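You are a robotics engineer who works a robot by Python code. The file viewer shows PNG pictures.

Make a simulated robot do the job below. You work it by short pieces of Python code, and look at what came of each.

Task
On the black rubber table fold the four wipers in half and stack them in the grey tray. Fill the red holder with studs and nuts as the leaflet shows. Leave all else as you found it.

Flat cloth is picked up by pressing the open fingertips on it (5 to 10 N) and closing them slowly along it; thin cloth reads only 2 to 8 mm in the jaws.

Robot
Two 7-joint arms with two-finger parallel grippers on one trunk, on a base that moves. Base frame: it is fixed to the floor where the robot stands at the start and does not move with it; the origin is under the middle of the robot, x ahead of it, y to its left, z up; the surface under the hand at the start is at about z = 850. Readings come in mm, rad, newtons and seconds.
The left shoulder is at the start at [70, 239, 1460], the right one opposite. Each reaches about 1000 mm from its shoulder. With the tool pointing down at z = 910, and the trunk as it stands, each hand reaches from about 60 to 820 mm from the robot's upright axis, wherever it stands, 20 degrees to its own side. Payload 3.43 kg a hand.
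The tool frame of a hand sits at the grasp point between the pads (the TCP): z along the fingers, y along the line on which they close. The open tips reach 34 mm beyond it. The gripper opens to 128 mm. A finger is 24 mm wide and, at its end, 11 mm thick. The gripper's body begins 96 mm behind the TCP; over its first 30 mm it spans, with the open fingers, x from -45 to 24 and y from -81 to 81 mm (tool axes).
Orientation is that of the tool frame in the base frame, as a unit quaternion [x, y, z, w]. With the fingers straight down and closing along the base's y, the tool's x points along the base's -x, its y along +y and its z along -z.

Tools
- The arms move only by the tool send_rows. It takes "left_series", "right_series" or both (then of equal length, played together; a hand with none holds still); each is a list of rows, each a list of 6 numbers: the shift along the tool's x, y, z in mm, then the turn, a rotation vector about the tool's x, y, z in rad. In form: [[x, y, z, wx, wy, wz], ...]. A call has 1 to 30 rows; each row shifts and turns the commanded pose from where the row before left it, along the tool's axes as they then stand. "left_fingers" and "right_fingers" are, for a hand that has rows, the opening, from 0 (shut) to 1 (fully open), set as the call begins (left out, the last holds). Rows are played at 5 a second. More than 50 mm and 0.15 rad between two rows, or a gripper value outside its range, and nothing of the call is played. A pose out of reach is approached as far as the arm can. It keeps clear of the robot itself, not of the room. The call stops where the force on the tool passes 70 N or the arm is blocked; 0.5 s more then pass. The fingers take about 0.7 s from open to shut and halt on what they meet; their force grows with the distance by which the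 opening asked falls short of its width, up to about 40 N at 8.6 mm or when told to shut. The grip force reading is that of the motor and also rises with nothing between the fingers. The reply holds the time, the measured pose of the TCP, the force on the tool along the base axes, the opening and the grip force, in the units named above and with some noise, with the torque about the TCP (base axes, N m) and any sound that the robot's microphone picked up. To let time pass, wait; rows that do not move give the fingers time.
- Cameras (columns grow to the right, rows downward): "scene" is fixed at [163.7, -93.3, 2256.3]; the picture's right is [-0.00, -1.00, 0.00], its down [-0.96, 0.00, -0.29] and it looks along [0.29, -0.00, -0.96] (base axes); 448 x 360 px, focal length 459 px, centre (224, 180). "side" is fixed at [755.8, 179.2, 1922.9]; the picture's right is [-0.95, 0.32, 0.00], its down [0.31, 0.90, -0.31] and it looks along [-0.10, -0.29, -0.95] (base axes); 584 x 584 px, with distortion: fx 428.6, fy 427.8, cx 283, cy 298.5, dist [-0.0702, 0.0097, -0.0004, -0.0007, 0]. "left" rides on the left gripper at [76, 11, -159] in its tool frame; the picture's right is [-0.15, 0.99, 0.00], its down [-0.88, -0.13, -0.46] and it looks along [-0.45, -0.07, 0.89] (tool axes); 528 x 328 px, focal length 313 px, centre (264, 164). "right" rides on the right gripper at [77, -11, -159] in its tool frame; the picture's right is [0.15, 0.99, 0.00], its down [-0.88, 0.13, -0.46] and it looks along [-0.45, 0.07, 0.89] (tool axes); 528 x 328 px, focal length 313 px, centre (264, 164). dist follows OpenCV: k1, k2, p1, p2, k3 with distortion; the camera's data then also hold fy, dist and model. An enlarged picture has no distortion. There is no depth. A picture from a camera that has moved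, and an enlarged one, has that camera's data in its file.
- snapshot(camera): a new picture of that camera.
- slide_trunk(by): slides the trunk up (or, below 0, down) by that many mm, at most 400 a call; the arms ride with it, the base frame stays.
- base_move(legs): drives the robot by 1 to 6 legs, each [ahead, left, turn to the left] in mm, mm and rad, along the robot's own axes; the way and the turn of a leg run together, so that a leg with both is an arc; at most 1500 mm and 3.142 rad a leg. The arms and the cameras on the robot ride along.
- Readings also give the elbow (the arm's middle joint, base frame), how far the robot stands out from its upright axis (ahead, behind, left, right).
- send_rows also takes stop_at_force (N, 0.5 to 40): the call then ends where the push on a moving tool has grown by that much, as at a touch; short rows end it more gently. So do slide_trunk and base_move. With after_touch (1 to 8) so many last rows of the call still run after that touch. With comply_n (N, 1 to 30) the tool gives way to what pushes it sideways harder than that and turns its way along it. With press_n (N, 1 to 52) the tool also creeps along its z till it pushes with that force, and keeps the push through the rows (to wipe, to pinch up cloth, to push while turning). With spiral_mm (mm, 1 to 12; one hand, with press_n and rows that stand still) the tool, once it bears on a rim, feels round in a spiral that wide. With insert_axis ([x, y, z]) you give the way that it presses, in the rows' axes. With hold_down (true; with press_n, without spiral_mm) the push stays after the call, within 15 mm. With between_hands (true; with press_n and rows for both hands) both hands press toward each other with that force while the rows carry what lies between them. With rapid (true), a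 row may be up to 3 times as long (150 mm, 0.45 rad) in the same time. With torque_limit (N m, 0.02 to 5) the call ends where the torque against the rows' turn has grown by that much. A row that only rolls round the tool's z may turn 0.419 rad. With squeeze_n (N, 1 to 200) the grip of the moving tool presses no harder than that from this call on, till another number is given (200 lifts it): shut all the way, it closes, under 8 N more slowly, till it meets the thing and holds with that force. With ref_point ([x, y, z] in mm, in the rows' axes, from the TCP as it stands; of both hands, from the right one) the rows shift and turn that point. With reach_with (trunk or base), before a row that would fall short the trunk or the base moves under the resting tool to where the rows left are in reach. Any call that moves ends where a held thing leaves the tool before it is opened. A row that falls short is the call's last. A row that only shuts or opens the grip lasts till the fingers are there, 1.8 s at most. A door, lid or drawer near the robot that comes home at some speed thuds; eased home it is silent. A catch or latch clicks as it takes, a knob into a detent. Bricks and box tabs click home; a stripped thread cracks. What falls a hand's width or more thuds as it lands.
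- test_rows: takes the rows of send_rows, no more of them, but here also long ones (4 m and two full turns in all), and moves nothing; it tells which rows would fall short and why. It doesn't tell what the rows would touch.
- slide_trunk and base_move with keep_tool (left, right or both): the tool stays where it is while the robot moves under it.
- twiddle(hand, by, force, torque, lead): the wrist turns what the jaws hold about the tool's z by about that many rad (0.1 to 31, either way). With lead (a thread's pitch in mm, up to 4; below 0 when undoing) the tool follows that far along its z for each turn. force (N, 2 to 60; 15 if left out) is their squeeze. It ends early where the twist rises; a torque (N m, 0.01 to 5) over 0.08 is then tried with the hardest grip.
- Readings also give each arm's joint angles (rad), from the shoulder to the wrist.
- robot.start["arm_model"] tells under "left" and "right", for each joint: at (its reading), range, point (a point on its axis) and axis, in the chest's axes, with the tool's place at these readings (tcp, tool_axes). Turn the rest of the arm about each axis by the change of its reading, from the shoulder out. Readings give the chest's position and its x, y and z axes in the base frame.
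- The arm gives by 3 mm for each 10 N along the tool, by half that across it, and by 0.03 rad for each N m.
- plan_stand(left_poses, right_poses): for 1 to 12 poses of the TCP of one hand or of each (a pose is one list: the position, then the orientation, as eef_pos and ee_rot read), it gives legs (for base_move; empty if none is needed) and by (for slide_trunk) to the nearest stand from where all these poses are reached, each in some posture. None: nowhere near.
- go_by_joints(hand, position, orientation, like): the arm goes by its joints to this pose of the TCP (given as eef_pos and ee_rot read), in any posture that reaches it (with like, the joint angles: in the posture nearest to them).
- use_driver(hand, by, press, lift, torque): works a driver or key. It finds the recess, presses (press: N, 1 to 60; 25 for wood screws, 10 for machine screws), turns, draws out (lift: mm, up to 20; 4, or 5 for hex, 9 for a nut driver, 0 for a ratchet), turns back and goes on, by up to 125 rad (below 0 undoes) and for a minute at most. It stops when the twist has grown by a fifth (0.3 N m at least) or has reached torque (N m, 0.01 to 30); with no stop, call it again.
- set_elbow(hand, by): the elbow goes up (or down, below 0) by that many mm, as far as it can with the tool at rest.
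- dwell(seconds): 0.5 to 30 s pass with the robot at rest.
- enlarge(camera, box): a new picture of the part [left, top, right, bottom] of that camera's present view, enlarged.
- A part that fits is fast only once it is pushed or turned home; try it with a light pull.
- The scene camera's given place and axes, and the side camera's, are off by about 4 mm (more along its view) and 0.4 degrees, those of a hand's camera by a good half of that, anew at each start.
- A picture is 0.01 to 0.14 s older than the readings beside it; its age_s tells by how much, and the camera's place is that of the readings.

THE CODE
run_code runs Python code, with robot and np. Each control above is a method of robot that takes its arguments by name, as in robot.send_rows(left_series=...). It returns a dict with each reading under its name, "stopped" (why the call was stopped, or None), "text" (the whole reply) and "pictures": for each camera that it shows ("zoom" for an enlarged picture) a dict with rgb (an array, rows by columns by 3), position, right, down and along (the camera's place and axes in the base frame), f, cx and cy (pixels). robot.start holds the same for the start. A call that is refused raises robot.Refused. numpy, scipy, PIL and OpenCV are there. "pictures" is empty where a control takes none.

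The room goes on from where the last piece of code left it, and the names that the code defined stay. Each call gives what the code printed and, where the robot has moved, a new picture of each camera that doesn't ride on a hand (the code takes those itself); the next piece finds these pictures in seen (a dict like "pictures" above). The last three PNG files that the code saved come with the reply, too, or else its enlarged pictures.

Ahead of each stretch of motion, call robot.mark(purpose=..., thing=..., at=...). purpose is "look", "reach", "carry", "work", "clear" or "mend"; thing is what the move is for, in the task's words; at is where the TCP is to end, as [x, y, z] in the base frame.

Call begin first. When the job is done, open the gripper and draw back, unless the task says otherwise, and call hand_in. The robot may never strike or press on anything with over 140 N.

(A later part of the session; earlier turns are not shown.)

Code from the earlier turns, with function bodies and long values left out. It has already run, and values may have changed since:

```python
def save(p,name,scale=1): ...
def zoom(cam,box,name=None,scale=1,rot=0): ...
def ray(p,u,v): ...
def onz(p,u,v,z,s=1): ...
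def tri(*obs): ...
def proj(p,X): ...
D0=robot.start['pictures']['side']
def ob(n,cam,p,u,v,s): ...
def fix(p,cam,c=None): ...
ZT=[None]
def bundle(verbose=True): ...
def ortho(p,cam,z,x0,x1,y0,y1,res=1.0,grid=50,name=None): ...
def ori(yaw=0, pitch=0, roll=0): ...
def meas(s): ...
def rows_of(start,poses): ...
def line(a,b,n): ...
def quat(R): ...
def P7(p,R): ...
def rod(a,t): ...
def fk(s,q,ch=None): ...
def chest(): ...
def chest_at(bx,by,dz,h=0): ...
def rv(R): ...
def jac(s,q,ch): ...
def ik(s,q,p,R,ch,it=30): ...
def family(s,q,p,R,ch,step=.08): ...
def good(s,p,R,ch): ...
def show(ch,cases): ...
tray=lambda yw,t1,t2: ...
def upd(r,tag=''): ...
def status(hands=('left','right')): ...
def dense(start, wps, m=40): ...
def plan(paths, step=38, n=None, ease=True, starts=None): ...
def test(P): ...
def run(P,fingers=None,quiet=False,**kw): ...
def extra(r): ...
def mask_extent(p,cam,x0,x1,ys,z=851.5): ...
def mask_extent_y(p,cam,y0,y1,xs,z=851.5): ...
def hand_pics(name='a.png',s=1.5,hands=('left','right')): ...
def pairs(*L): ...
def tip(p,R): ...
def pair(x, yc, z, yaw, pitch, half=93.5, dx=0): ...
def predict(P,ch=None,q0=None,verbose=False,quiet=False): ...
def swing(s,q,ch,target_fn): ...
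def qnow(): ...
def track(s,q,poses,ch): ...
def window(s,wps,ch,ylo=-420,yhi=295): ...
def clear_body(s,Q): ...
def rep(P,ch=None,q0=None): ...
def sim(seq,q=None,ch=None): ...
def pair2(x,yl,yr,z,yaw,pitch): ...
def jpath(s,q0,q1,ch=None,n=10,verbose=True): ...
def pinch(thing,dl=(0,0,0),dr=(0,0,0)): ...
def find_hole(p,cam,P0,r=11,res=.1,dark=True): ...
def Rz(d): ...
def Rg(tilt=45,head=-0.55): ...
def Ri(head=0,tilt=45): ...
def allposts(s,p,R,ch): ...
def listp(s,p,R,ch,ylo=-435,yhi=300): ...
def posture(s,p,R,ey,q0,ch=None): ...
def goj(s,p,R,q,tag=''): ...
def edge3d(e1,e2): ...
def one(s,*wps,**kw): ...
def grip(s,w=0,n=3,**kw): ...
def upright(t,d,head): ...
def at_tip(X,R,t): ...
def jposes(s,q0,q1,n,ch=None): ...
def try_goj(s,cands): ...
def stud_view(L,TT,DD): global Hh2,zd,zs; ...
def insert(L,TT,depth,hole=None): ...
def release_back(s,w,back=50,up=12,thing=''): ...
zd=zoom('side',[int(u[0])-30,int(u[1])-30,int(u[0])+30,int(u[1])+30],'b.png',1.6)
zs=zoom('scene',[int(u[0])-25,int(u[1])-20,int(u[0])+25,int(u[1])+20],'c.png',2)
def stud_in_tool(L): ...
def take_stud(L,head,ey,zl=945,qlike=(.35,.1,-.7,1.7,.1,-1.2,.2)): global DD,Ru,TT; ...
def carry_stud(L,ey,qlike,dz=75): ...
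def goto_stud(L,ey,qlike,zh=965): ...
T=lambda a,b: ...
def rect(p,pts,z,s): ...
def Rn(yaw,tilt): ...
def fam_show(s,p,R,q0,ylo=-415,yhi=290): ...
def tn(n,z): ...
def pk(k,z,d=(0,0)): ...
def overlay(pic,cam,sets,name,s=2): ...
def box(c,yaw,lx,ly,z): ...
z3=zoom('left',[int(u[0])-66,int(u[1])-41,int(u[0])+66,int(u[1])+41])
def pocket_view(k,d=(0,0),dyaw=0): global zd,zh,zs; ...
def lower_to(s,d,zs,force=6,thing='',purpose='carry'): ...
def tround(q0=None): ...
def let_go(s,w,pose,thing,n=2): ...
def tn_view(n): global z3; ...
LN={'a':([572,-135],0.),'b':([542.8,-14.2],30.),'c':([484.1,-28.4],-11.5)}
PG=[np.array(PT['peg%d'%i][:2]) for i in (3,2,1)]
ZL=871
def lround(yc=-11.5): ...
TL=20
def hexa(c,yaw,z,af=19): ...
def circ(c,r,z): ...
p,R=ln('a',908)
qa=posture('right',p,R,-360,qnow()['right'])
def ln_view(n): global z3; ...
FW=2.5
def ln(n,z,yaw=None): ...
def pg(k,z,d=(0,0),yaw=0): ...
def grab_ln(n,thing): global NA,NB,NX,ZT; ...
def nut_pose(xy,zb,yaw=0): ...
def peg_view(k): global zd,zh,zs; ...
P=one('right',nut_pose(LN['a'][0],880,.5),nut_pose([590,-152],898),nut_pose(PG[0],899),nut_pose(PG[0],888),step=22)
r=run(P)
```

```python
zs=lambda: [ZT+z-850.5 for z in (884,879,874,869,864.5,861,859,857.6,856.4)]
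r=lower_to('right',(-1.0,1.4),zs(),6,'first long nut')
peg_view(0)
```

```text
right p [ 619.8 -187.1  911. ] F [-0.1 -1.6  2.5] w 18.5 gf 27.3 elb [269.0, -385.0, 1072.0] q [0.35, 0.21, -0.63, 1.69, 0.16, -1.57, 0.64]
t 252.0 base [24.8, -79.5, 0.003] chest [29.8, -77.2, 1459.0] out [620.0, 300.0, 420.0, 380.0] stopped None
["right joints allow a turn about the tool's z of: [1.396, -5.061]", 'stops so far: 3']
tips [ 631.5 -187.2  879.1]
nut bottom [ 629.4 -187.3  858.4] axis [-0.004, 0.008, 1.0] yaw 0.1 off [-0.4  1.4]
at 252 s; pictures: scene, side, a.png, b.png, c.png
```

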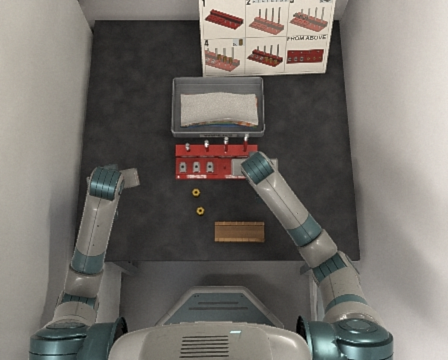

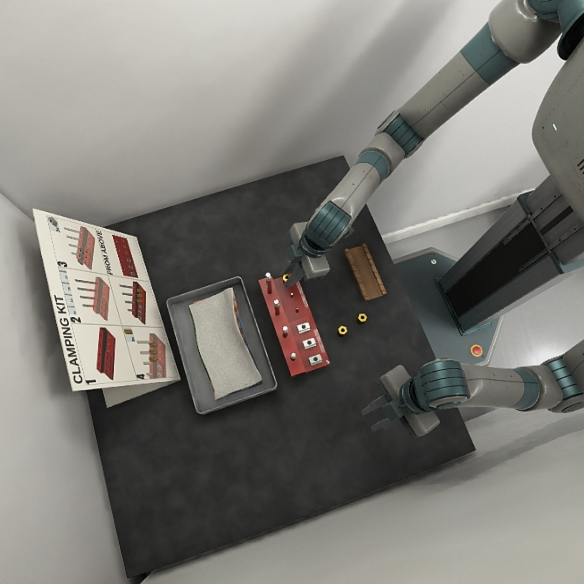

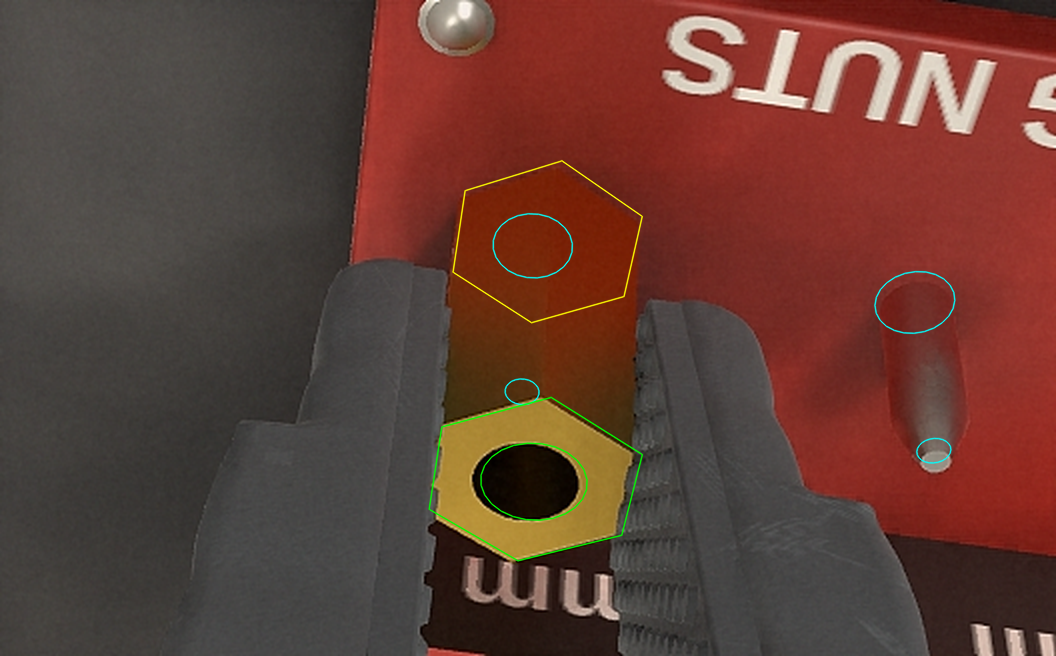

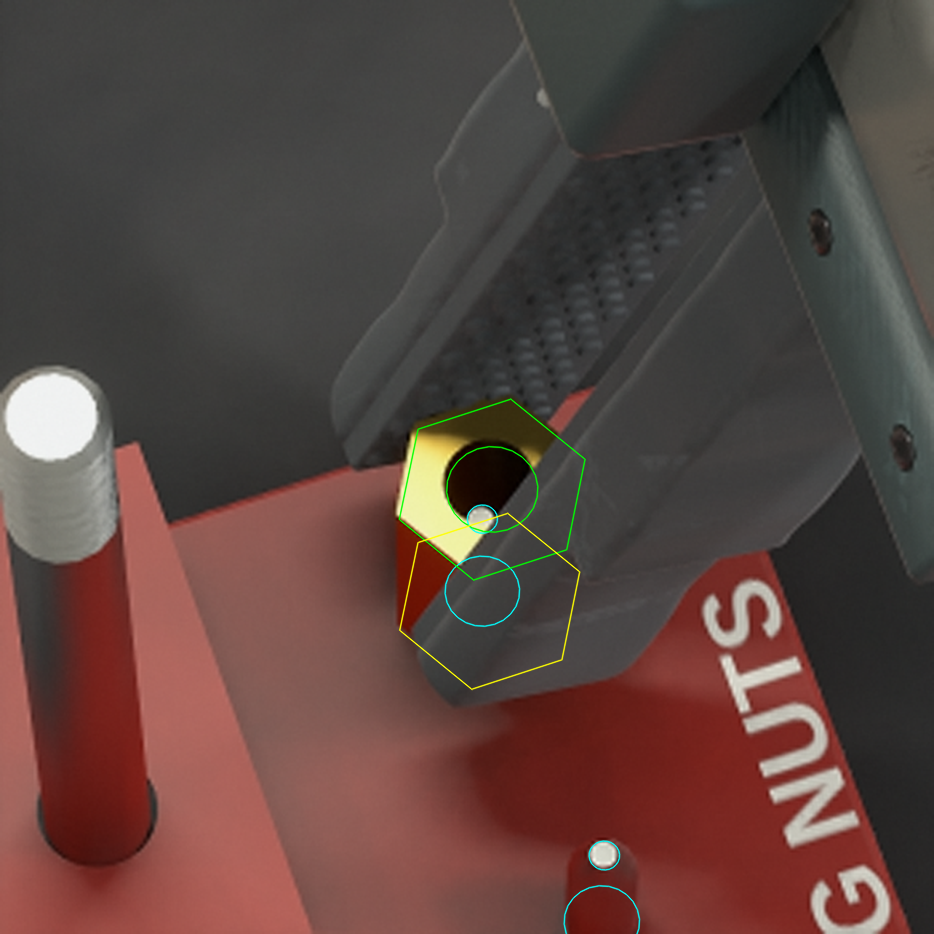

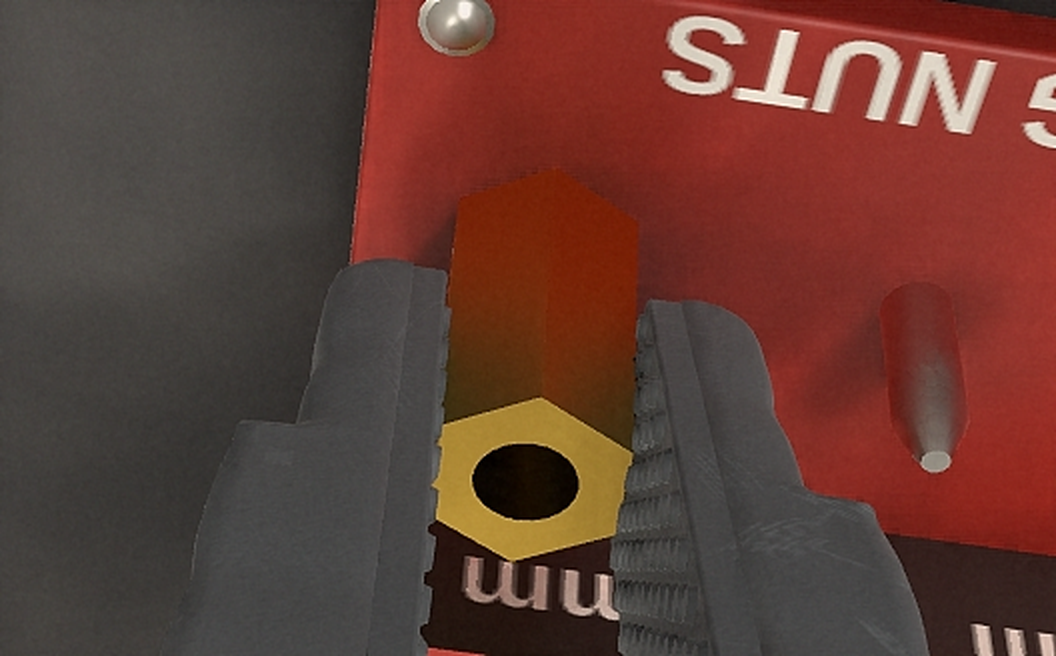

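```python
LN['b']=([542.8,-14.2],31.)
def leave_to(k,wps,thing_old,thing_new,w=28,purpose='reach',step=32):
    p,R=meas('right')
    P0=one('right',(p+[-2,0,32],R),n=2); P0={'right':[(p+[0,0,.6],R)]*2+P0['right']}
    P=one('right',(p+[-2,0,32],R),*wps,step=step); P={'right':[(p+[0,0,.6],R)]*2+P['right']}
    rep(P); test(P); print([np.round(p+34*R[:,2]).tolist() for p,R in P['right']])
    return P
P=leave_to(0,[tip([605,-150,922],Rn(6,TL)),tip([553,-35,918],Rn(27,TL)),ln('b',906)],'first long nut','second long nut')
robot.mark(purpose='reach',thing='second long nut',at=list(map(float,P['right'][-1][0])))
r=run(P,fingers={'right':28}); extra(r); ln_view('b')
u=proj(fix(D0,'side'),[630,-146,875])[0]; zoom('side',[int(u[0])-35,int(u[1])-35,int(u[0])+35,int(u[1])+35],'c.png',1.4);
```

```text
right elb y -385.0 -326.0 z 1070.0 end [ 276.  -325.8 1070.1] q [0.39, 0.08, -0.89, 1.77, 0.23, -1.61, 0.42] body 0.266 {}
test: every row is in reach
[[632.0, -187.0, 880.0], [632.0, -187.0, 880.0], [631.0, -187.0, 891.0], [630.0, -187.0, 910.0], [617.0, -170.0, 920.0], [601.0, -143.0, 922.0], [588.0, -117.0, 922.0], [576.0, -91.0, 921.0], [565.0, -64.0, 920.0], [555.0, -39.0, 918.0], [548.0, -21.0, 912.0], [545.0, -13.0, 906.0]]
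right p [534.4 -18.8 936.5] F [ 0.3 -1.2  0.4] w 28.3 gf 0.0 elb [275.0, -328.0, 1067.0] q [0.38, 0.09, -0.9, 1.78, 0.22, -1.62, 0.42]
t 255.4 base [24.8, -79.5, 0.003] chest [29.9, -76.6, 1457.8] out [560.0, 300.0, 420.0, 330.0] stopped None
["right joints allow a turn about the tool's z of: [1.047, -4.887]", 'stops so far: 3']
tips [544.3 -12.7 904.6]
at 255 s; pictures: scene, side, a.png, b.png, c.png
```

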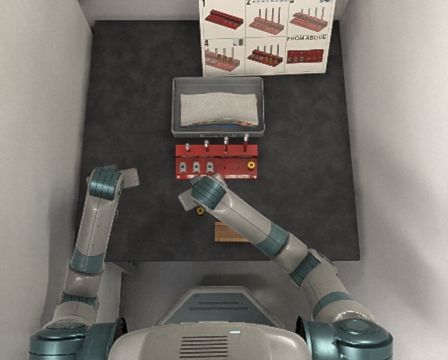

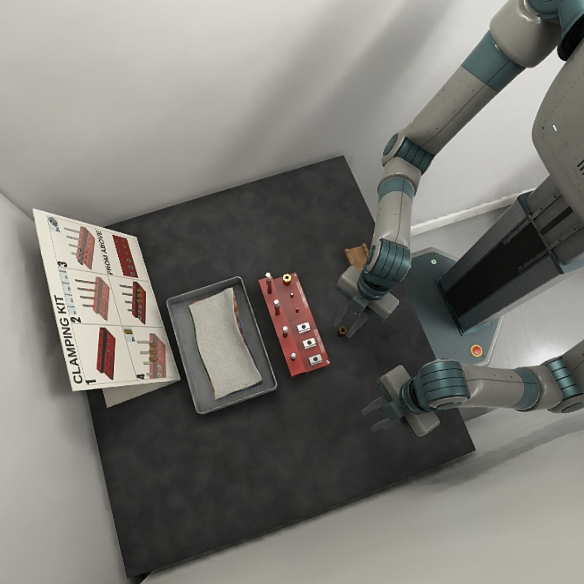

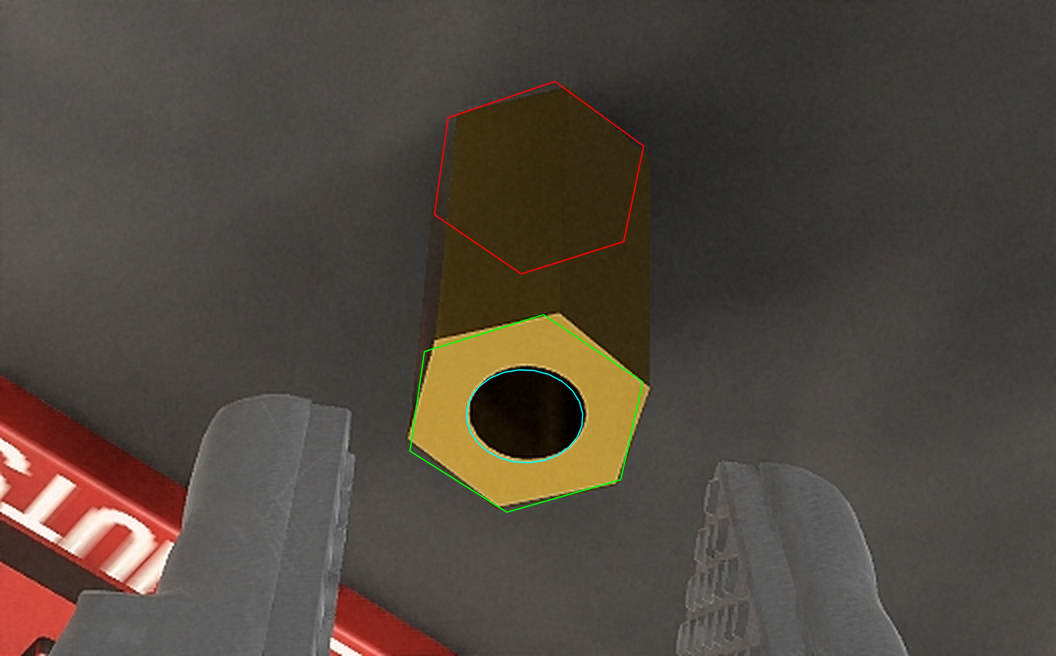

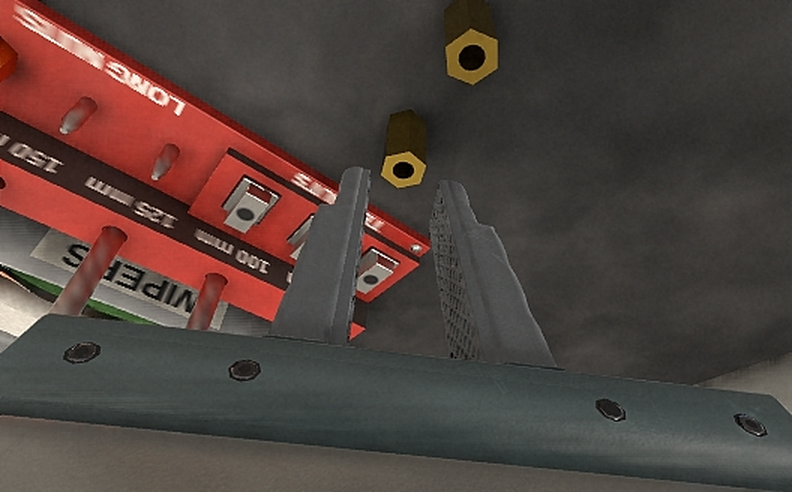

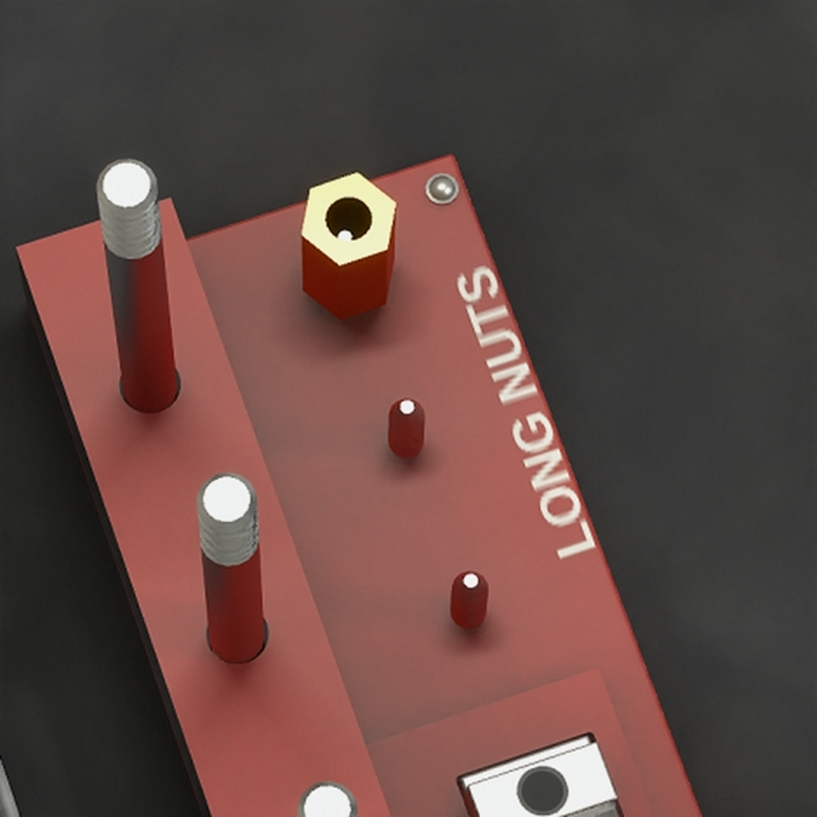

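```python
def fit_hex(pic,uv,s=2):
    q=fix(pic,'right'); X=np.array([onz(q,u,v,887.6,s) for u,v in uv]); c=X.mean(0)
    a=np.arctan2(X[:,1]-c[1],X[:,0]-c[0]); y=np.degrees(np.angle(np.exp(6j*a).sum())/6)
    print('centre',c,'yaw',round(y,1),'r',np.linalg.norm(X-c,axis=1)); return c,y
c,y=fit_hex(z3,[(560,313),(650,386),(618,483),(497,506),(408,438),(436,339)])
y=y if y>0 else y+60
assert 20<y<30
LN['b']=([c[0],c[1]],float(y))
grab_ln('b','second long nut')
```

```text
centre [542.2 -14.3 887.6] yaw 25.4 r [10.9 11.  11.1 11.  11.1 11. ]
right elb y -324.0 -318.0 z 1062.0 end [ 260.  -317.5 1061.8] q [0.34, 0.07, -0.89, 1.69, 0.15, -1.54, 0.49] body 0.237 {}
right p [534.3 -18.5 903.3] F [ 0.2 -1.3  0.7] w 28.3 gf 0.1 elb [259.0, -319.0, 1060.0] q [0.34, 0.07, -0.9, 1.71, 0.15, -1.55, 0.49]
t 257.1 base [24.8, -79.5, 0.003] chest [29.8, -76.5, 1457.8] out [560.0, 300.0, 420.0, 320.0] stopped None
right p [534.8 -18.9 903.4] F [ 0.3 -1.2  0.5] w 18.5 gf 27.8 elb [260.0, -319.0, 1061.0] q [0.34, 0.07, -0.9, 1.7, 0.15, -1.55, 0.49]
t 258.3 base [24.8, -79.5, 0.003] chest [29.9, -76.4, 1457.8] out [560.0, 300.0, 420.0, 320.0] stopped None
["right joints allow a turn about the tool's z of: [0.873, -5.061]", 'stops so far: 3']
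tips [545.3 -13.9 871.4]
[ 9.9  0.  52.7] [-0.3 -0.  -0.9]
tips [545.3 -13.9 871.4]
at 258 s; pictures: scene, side, a.png, b.png
```

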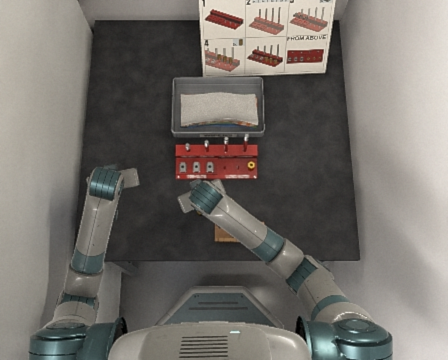

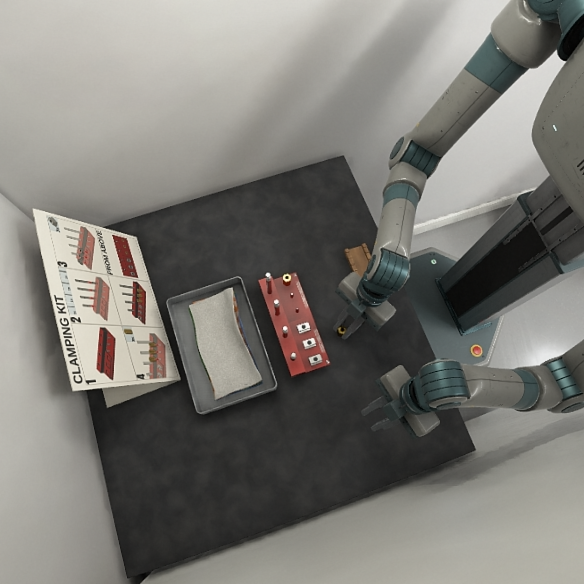

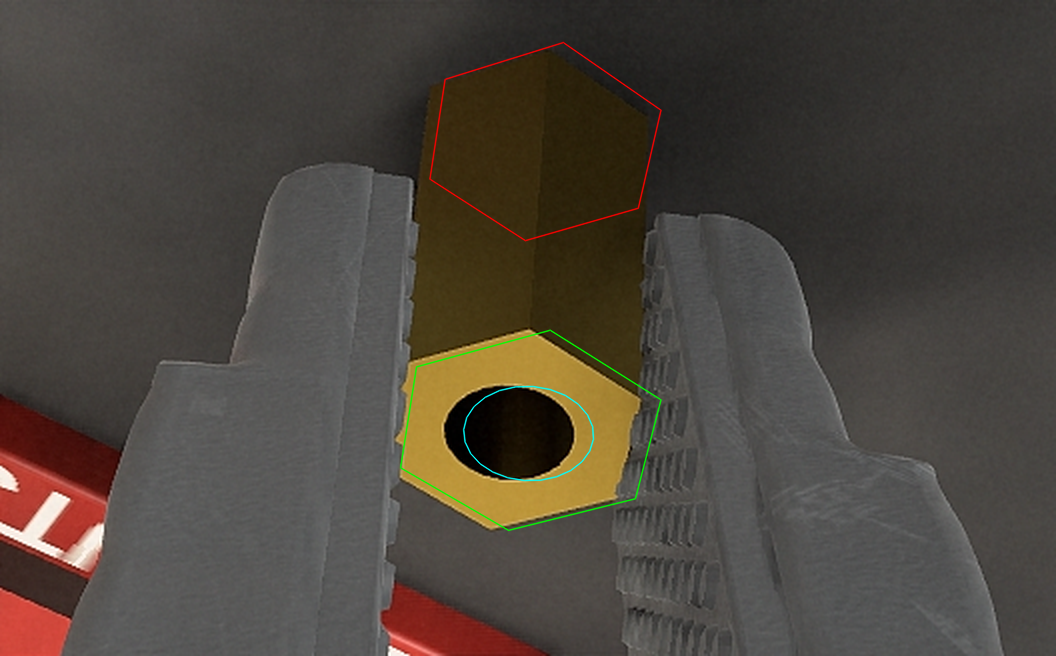

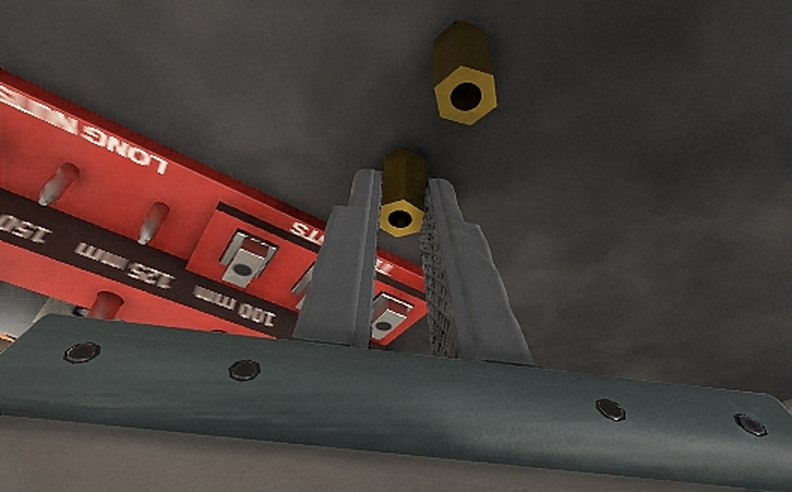

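```python
d=np.array([-.3,1.0])
P=one('right',nut_pose(LN['b'][0],882,LN['b'][1]),nut_pose([560,-42,],900,20),nut_pose(PG[1]+d+[-16,18],901,3),nut_pose(PG[1]+d,897),nut_pose(PG[1]+d,888),step=26); rep(P); test(P)
print([np.round(p+R@NB).tolist() for p,R in P['right']])
robot.mark(purpose='carry',thing='second long nut',at=list(map(float,P['right'][-1][0])))
r=run(P); extra(r); peg_view(1)
```

```text
right elb y -351.0 -315.0 z 1063.0 end [ 286.1 -350.9 1075.4] q [0.4, 0.13, -0.65, 1.69, 0.14, -1.65, 0.67] body 0.235 {}
test: every row is in reach
[[542.0, -15.0, 861.0], [542.0, -14.0, 879.0], [550.0, -26.0, 895.0], [564.0, -48.0, 900.0], [576.0, -69.0, 901.0], [589.0, -91.0, 901.0], [603.0, -112.0, 901.0], [618.0, -133.0, 901.0], [630.0, -145.0, 897.0], [630.0, -145.0, 888.0]]
right p [ 621.1 -145.8  940.9] F [ 0.1 -1.  -0.8] w 18.5 gf 27.5 elb [285.0, -354.0, 1074.0] q [0.39, 0.13, -0.66, 1.71, 0.13, -1.66, 0.67]
t 260.9 base [24.8, -79.5, 0.003] chest [30.1, -76.9, 1457.9] out [620.0, 300.0, 420.0, 350.0] stopped None
["right joints allow a turn about the tool's z of: [1.047, -5.061]", 'stops so far: 3']
nut bottom [ 630.1 -145.9  888.1] axis [-0.006, 0.002, 1.0] yaw 0.1 off [0.1 0.5]
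at 261 s; pictures: scene, side, a.png, b.png, c.png
```

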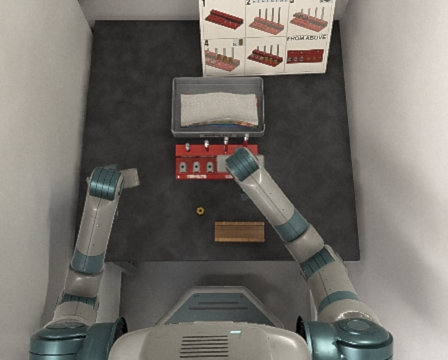

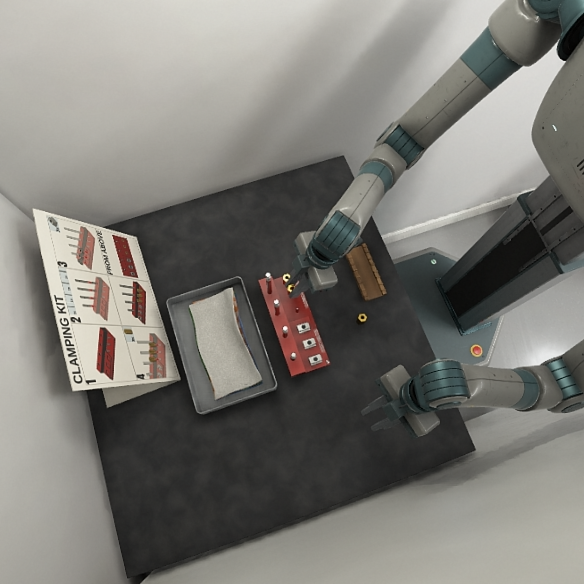

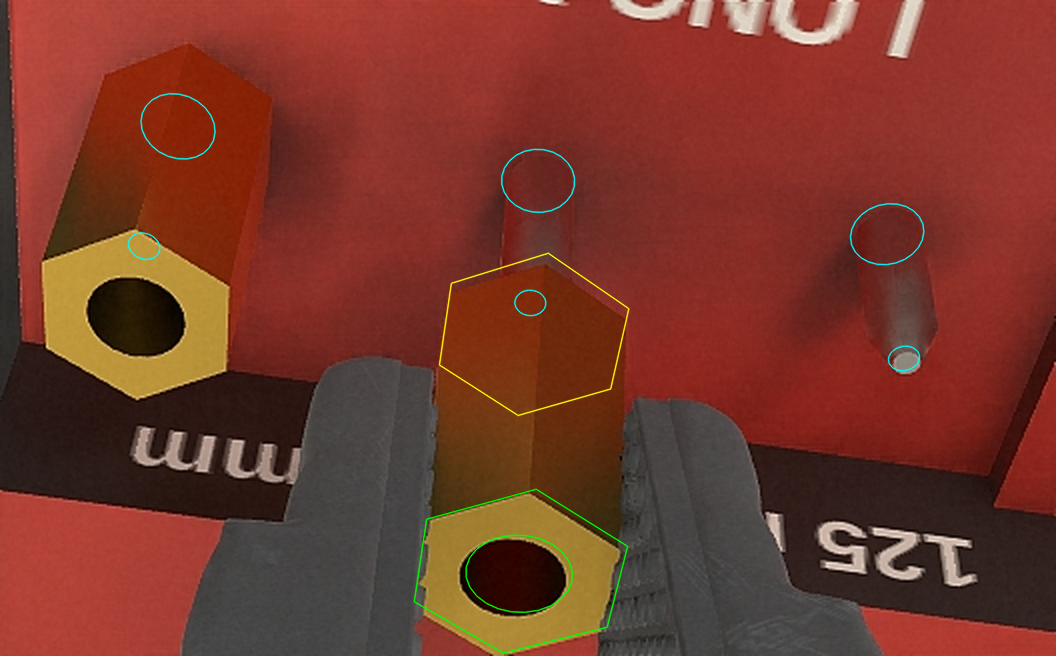

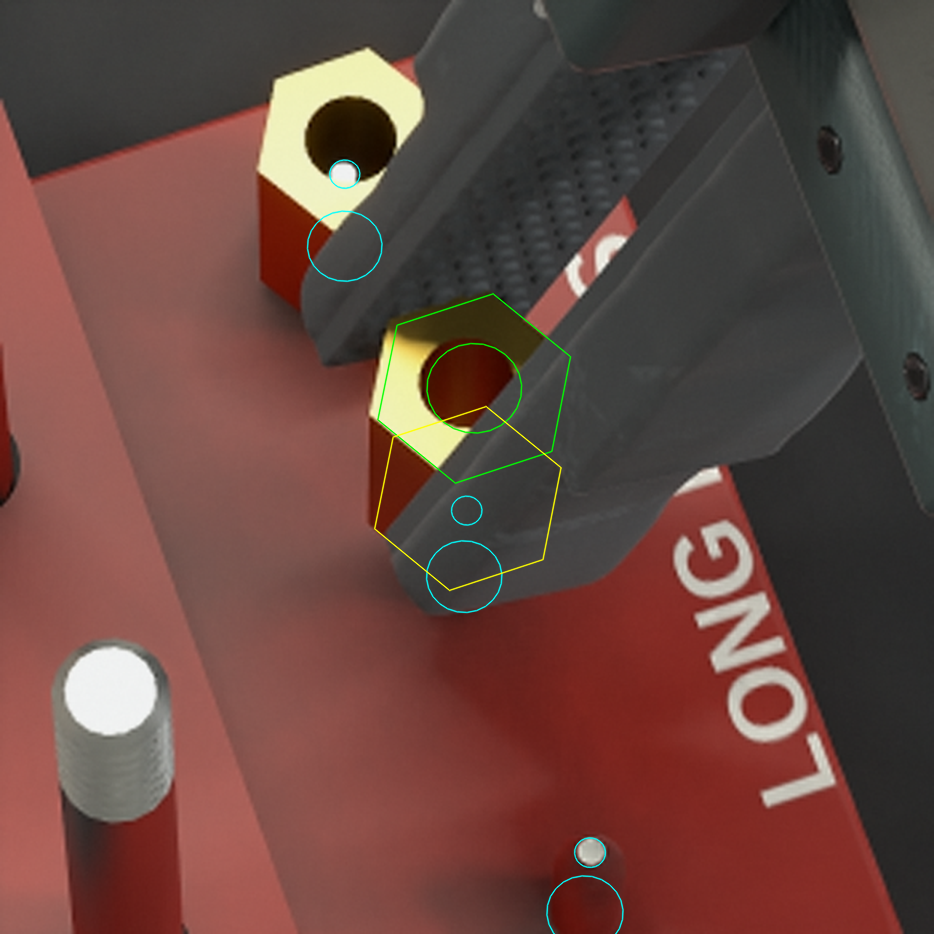

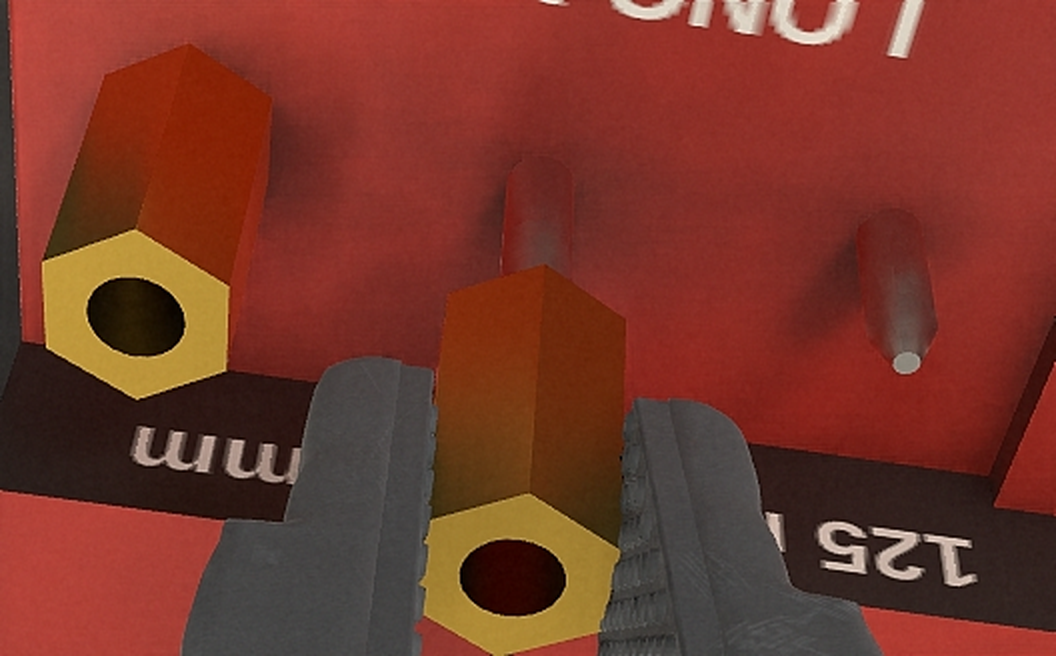

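```python
r=lower_to('right',(-0.6,-0.1),zs(),6,'second long nut')
peg_view(1)
```

```text
right p [ 620.3 -145.7  911.3] F [ 0.2 -2.   3.3] w 18.5 gf 27.6 elb [276.0, -353.0, 1069.0] q [0.37, 0.13, -0.66, 1.65, 0.11, -1.58, 0.67]
t 263.0 base [24.8, -79.5, 0.003] chest [29.7, -76.9, 1458.0] out [620.0, 300.0, 420.0, 350.0] stopped None
["right joints allow a turn about the tool's z of: [1.222, -5.061]", 'stops so far: 3']
tips [ 632.1 -145.8  879.4]
nut bottom [ 629.3 -145.9  858.5] axis [-0.006, 0.004, 1.0] yaw 0.1 off [-0.7  0.5]
at 263 s; pictures: scene, side, a.png, b.png, c.png
```

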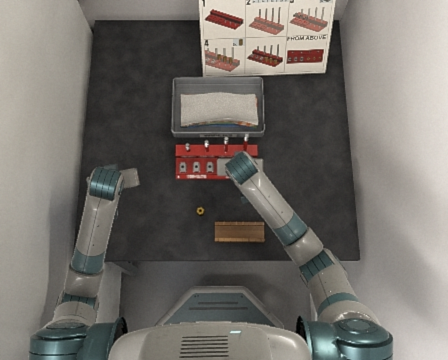

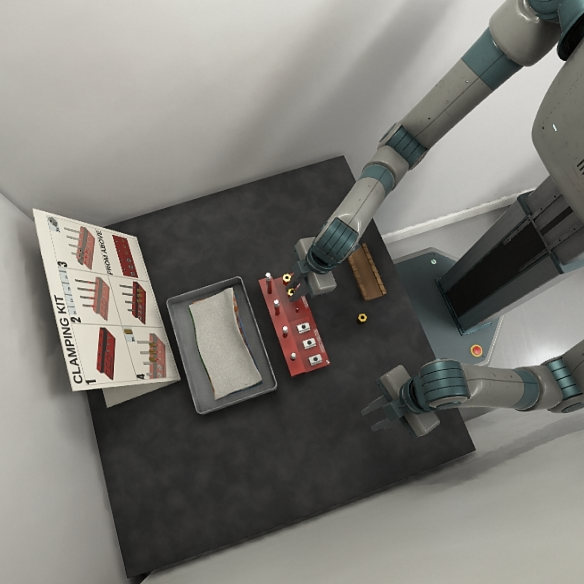

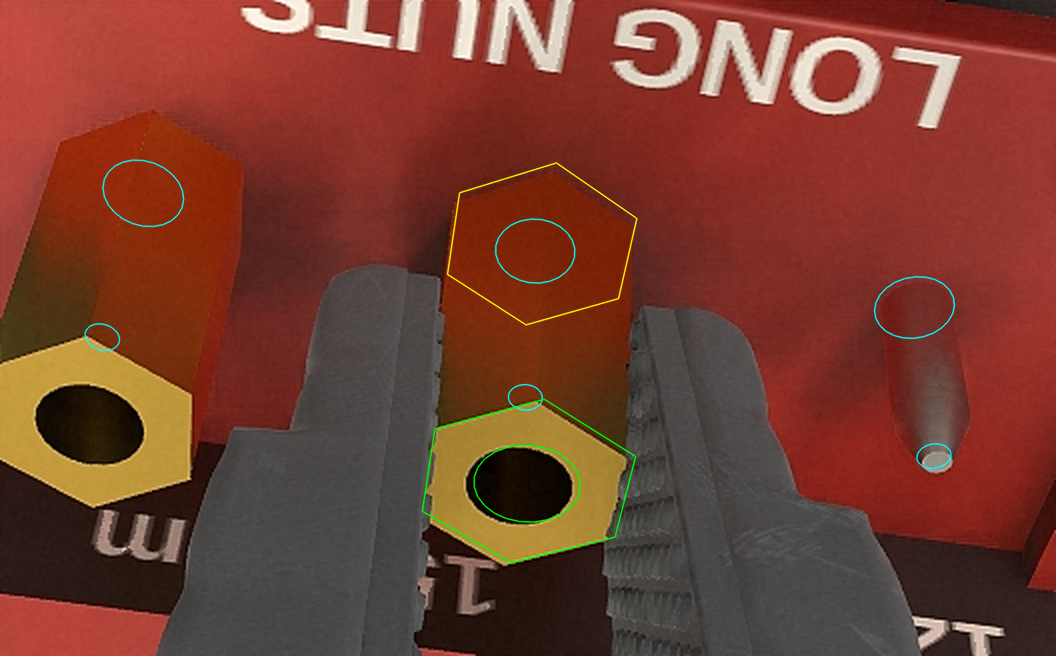

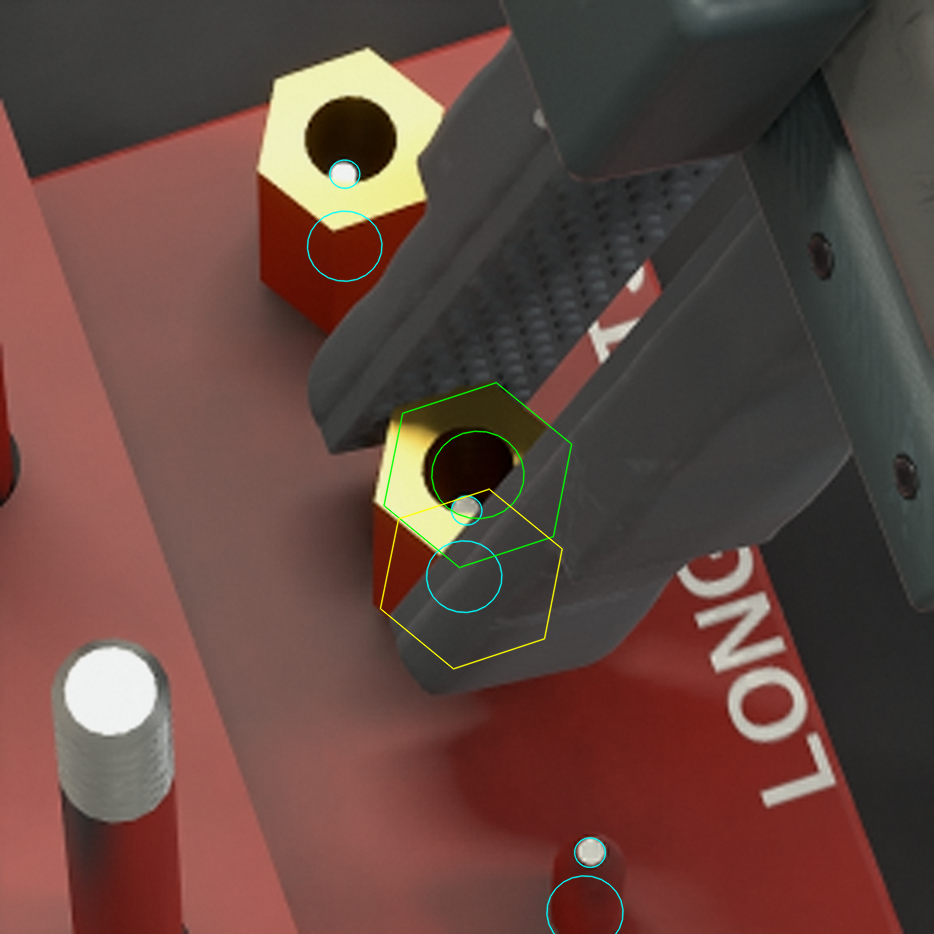

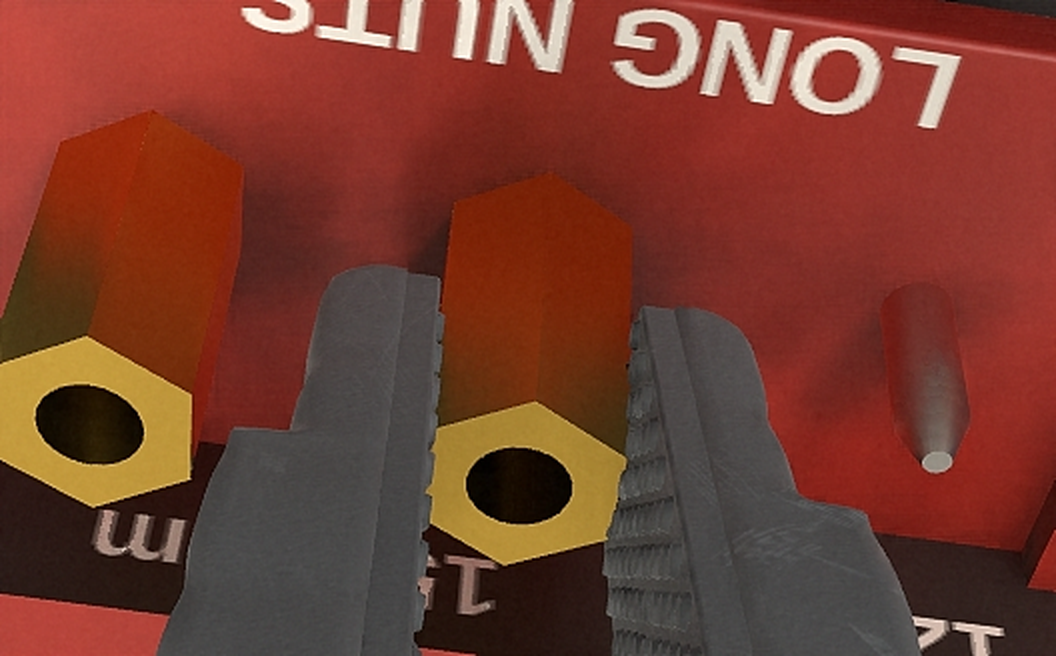

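```python
P=leave_to(1,[tip([600,-120,921],Rn(-2,TL)),tip([505,-42,914],Rn(-10,TL)),ln('c',904)],'','')
q=rep(P)['right']
sim([('down',{'right':[ln('c',ZL)]}),('carry',{'right':[ln('c',898),tip([520,-48,918],Rn(-9,TL)),pg(2,921),pg(2,879)]}),('away',{'right':[pg(2,915),tip([590,-150,945],Rn(0,22)),tip([540,-260,965],Rn(-10,25))]})],q={'left':qnow()['left'],'right':q});
```

```text
right elb y -351.0 -260.0 z 1045.0 end [ 197.1 -259.7 1045. ] q [0.19, -0.07, -0.86, 1.83, -0.21, -1.83, 1.0] body 0.098 {'j6': 0.17}
test: every row is in reach
[[632.0, -146.0, 880.0], [632.0, -146.0, 880.0], [632.0, -146.0, 893.0], [630.0, -146.0, 912.0], [607.0, -126.0, 921.0], [583.0, -106.0, 921.0], [559.0, -86.0, 920.0], [535.0, -66.0, 918.0], [512.0, -47.0, 915.0], [495.0, -34.0, 909.0], [487.0, -29.0, 904.0]]
right elb y -351.0 -260.0 z 1045.0 end [ 197.1 -259.7 1045. ] q [0.19, -0.07, -0.86, 1.83, -0.21, -1.83, 1.0] body 0.098 {'j6': 0.17}
down
right elb y -265.0 -262.0 z 1042.0 end [ 189.3 -265.3 1042.5] q [0.17, -0.06, -0.86, 1.76, -0.21, -1.74, 1.02] body 0.104 {'j6': 0.21}
carry
right elb y -319.0 -262.0 z 1043.0 end [ 285.3 -318.8 1073.5] q [0.4, 0.06, -0.69, 1.57, 0.08, -1.57, 0.7] body 0.104 {'j6': 0.17}
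away
right elb y -436.0 -319.0 z 1058.0 end [ 196.9 -436.4 1059.4] q [0.18, 0.33, -0.53, 2.17, 0.08, -1.83, 0.78] body 0.246 {'j6': 0.17}
at 263 s; pictures: scene, side
```

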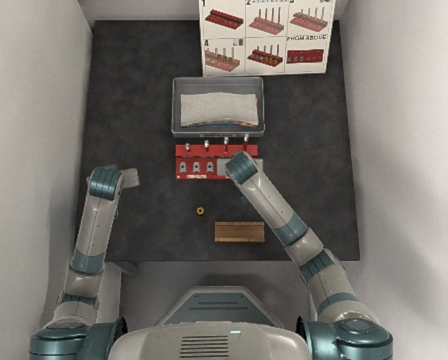

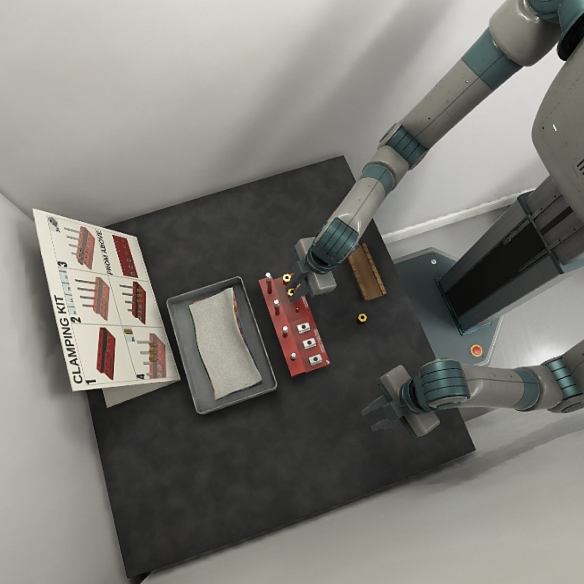

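```python
p,R=meas('right')
P=one('right',(p+[-1,0,38],R),tip([600,-120,923],Rn(-2,TL)),tip([505,-42,914],Rn(-10,TL)),ln('c',904),step=28); P={'right':[(p+[0,0,.6],R)]*2+P['right']}
rep(P); test(P); print([np.round(p+34*R[:,2]).tolist() for p,R in P['right']])
robot.mark(purpose='reach',thing='third long nut',at=list(map(float,P['right'][-1][0])))
r=run(P,fingers={'right':27}); extra(r); ln_view('c')
u=proj(fix(D0,'side'),[630,-146,875])[0]; zoom('side',[int(u[0])-35,int(u[1])-35,int(u[0])+35,int(u[1])+35],'c.png',1.4);
```

```text
right elb y -351.0 -260.0 z 1045.0 end [ 197.3 -259.8 1045. ] q [0.19, -0.07, -0.86, 1.83, -0.21, -1.83, 1.0] body 0.099 {'j6': 0.17}
test: every row is in reach
[[632.0, -146.0, 880.0], [632.0, -146.0, 880.0], [632.0, -146.0, 891.0], [632.0, -146.0, 912.0], [625.0, -141.0, 920.0], [602.0, -121.0, 923.0], [583.0, -106.0, 923.0], [564.0, -89.0, 922.0], [545.0, -73.0, 920.0], [526.0, -58.0, 918.0], [507.0, -43.0, 914.0], [493.0, -33.0, 908.0], [487.0, -29.0, 904.0]]
right p [475.6 -26.3 935.5] F [ 0.2 -1.3 -0.3] w 27.4 gf 0.1 elb [198.0, -262.0, 1045.0] q [0.19, -0.07, -0.87, 1.84, -0.21, -1.84, 1.01]
t 266.7 base [24.8, -79.5, 0.003] chest [29.4, -76.2, 1458.4] out [560.0, 300.0, 420.0, 300.0] stopped None
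["right joints allow a turn about the tool's z of: [0.175, -5.585]", 'stops so far: 3']
tips [486.9 -28.6 903.5]
at 267 s; pictures: scene, side, a.png, b.png, c.png
```

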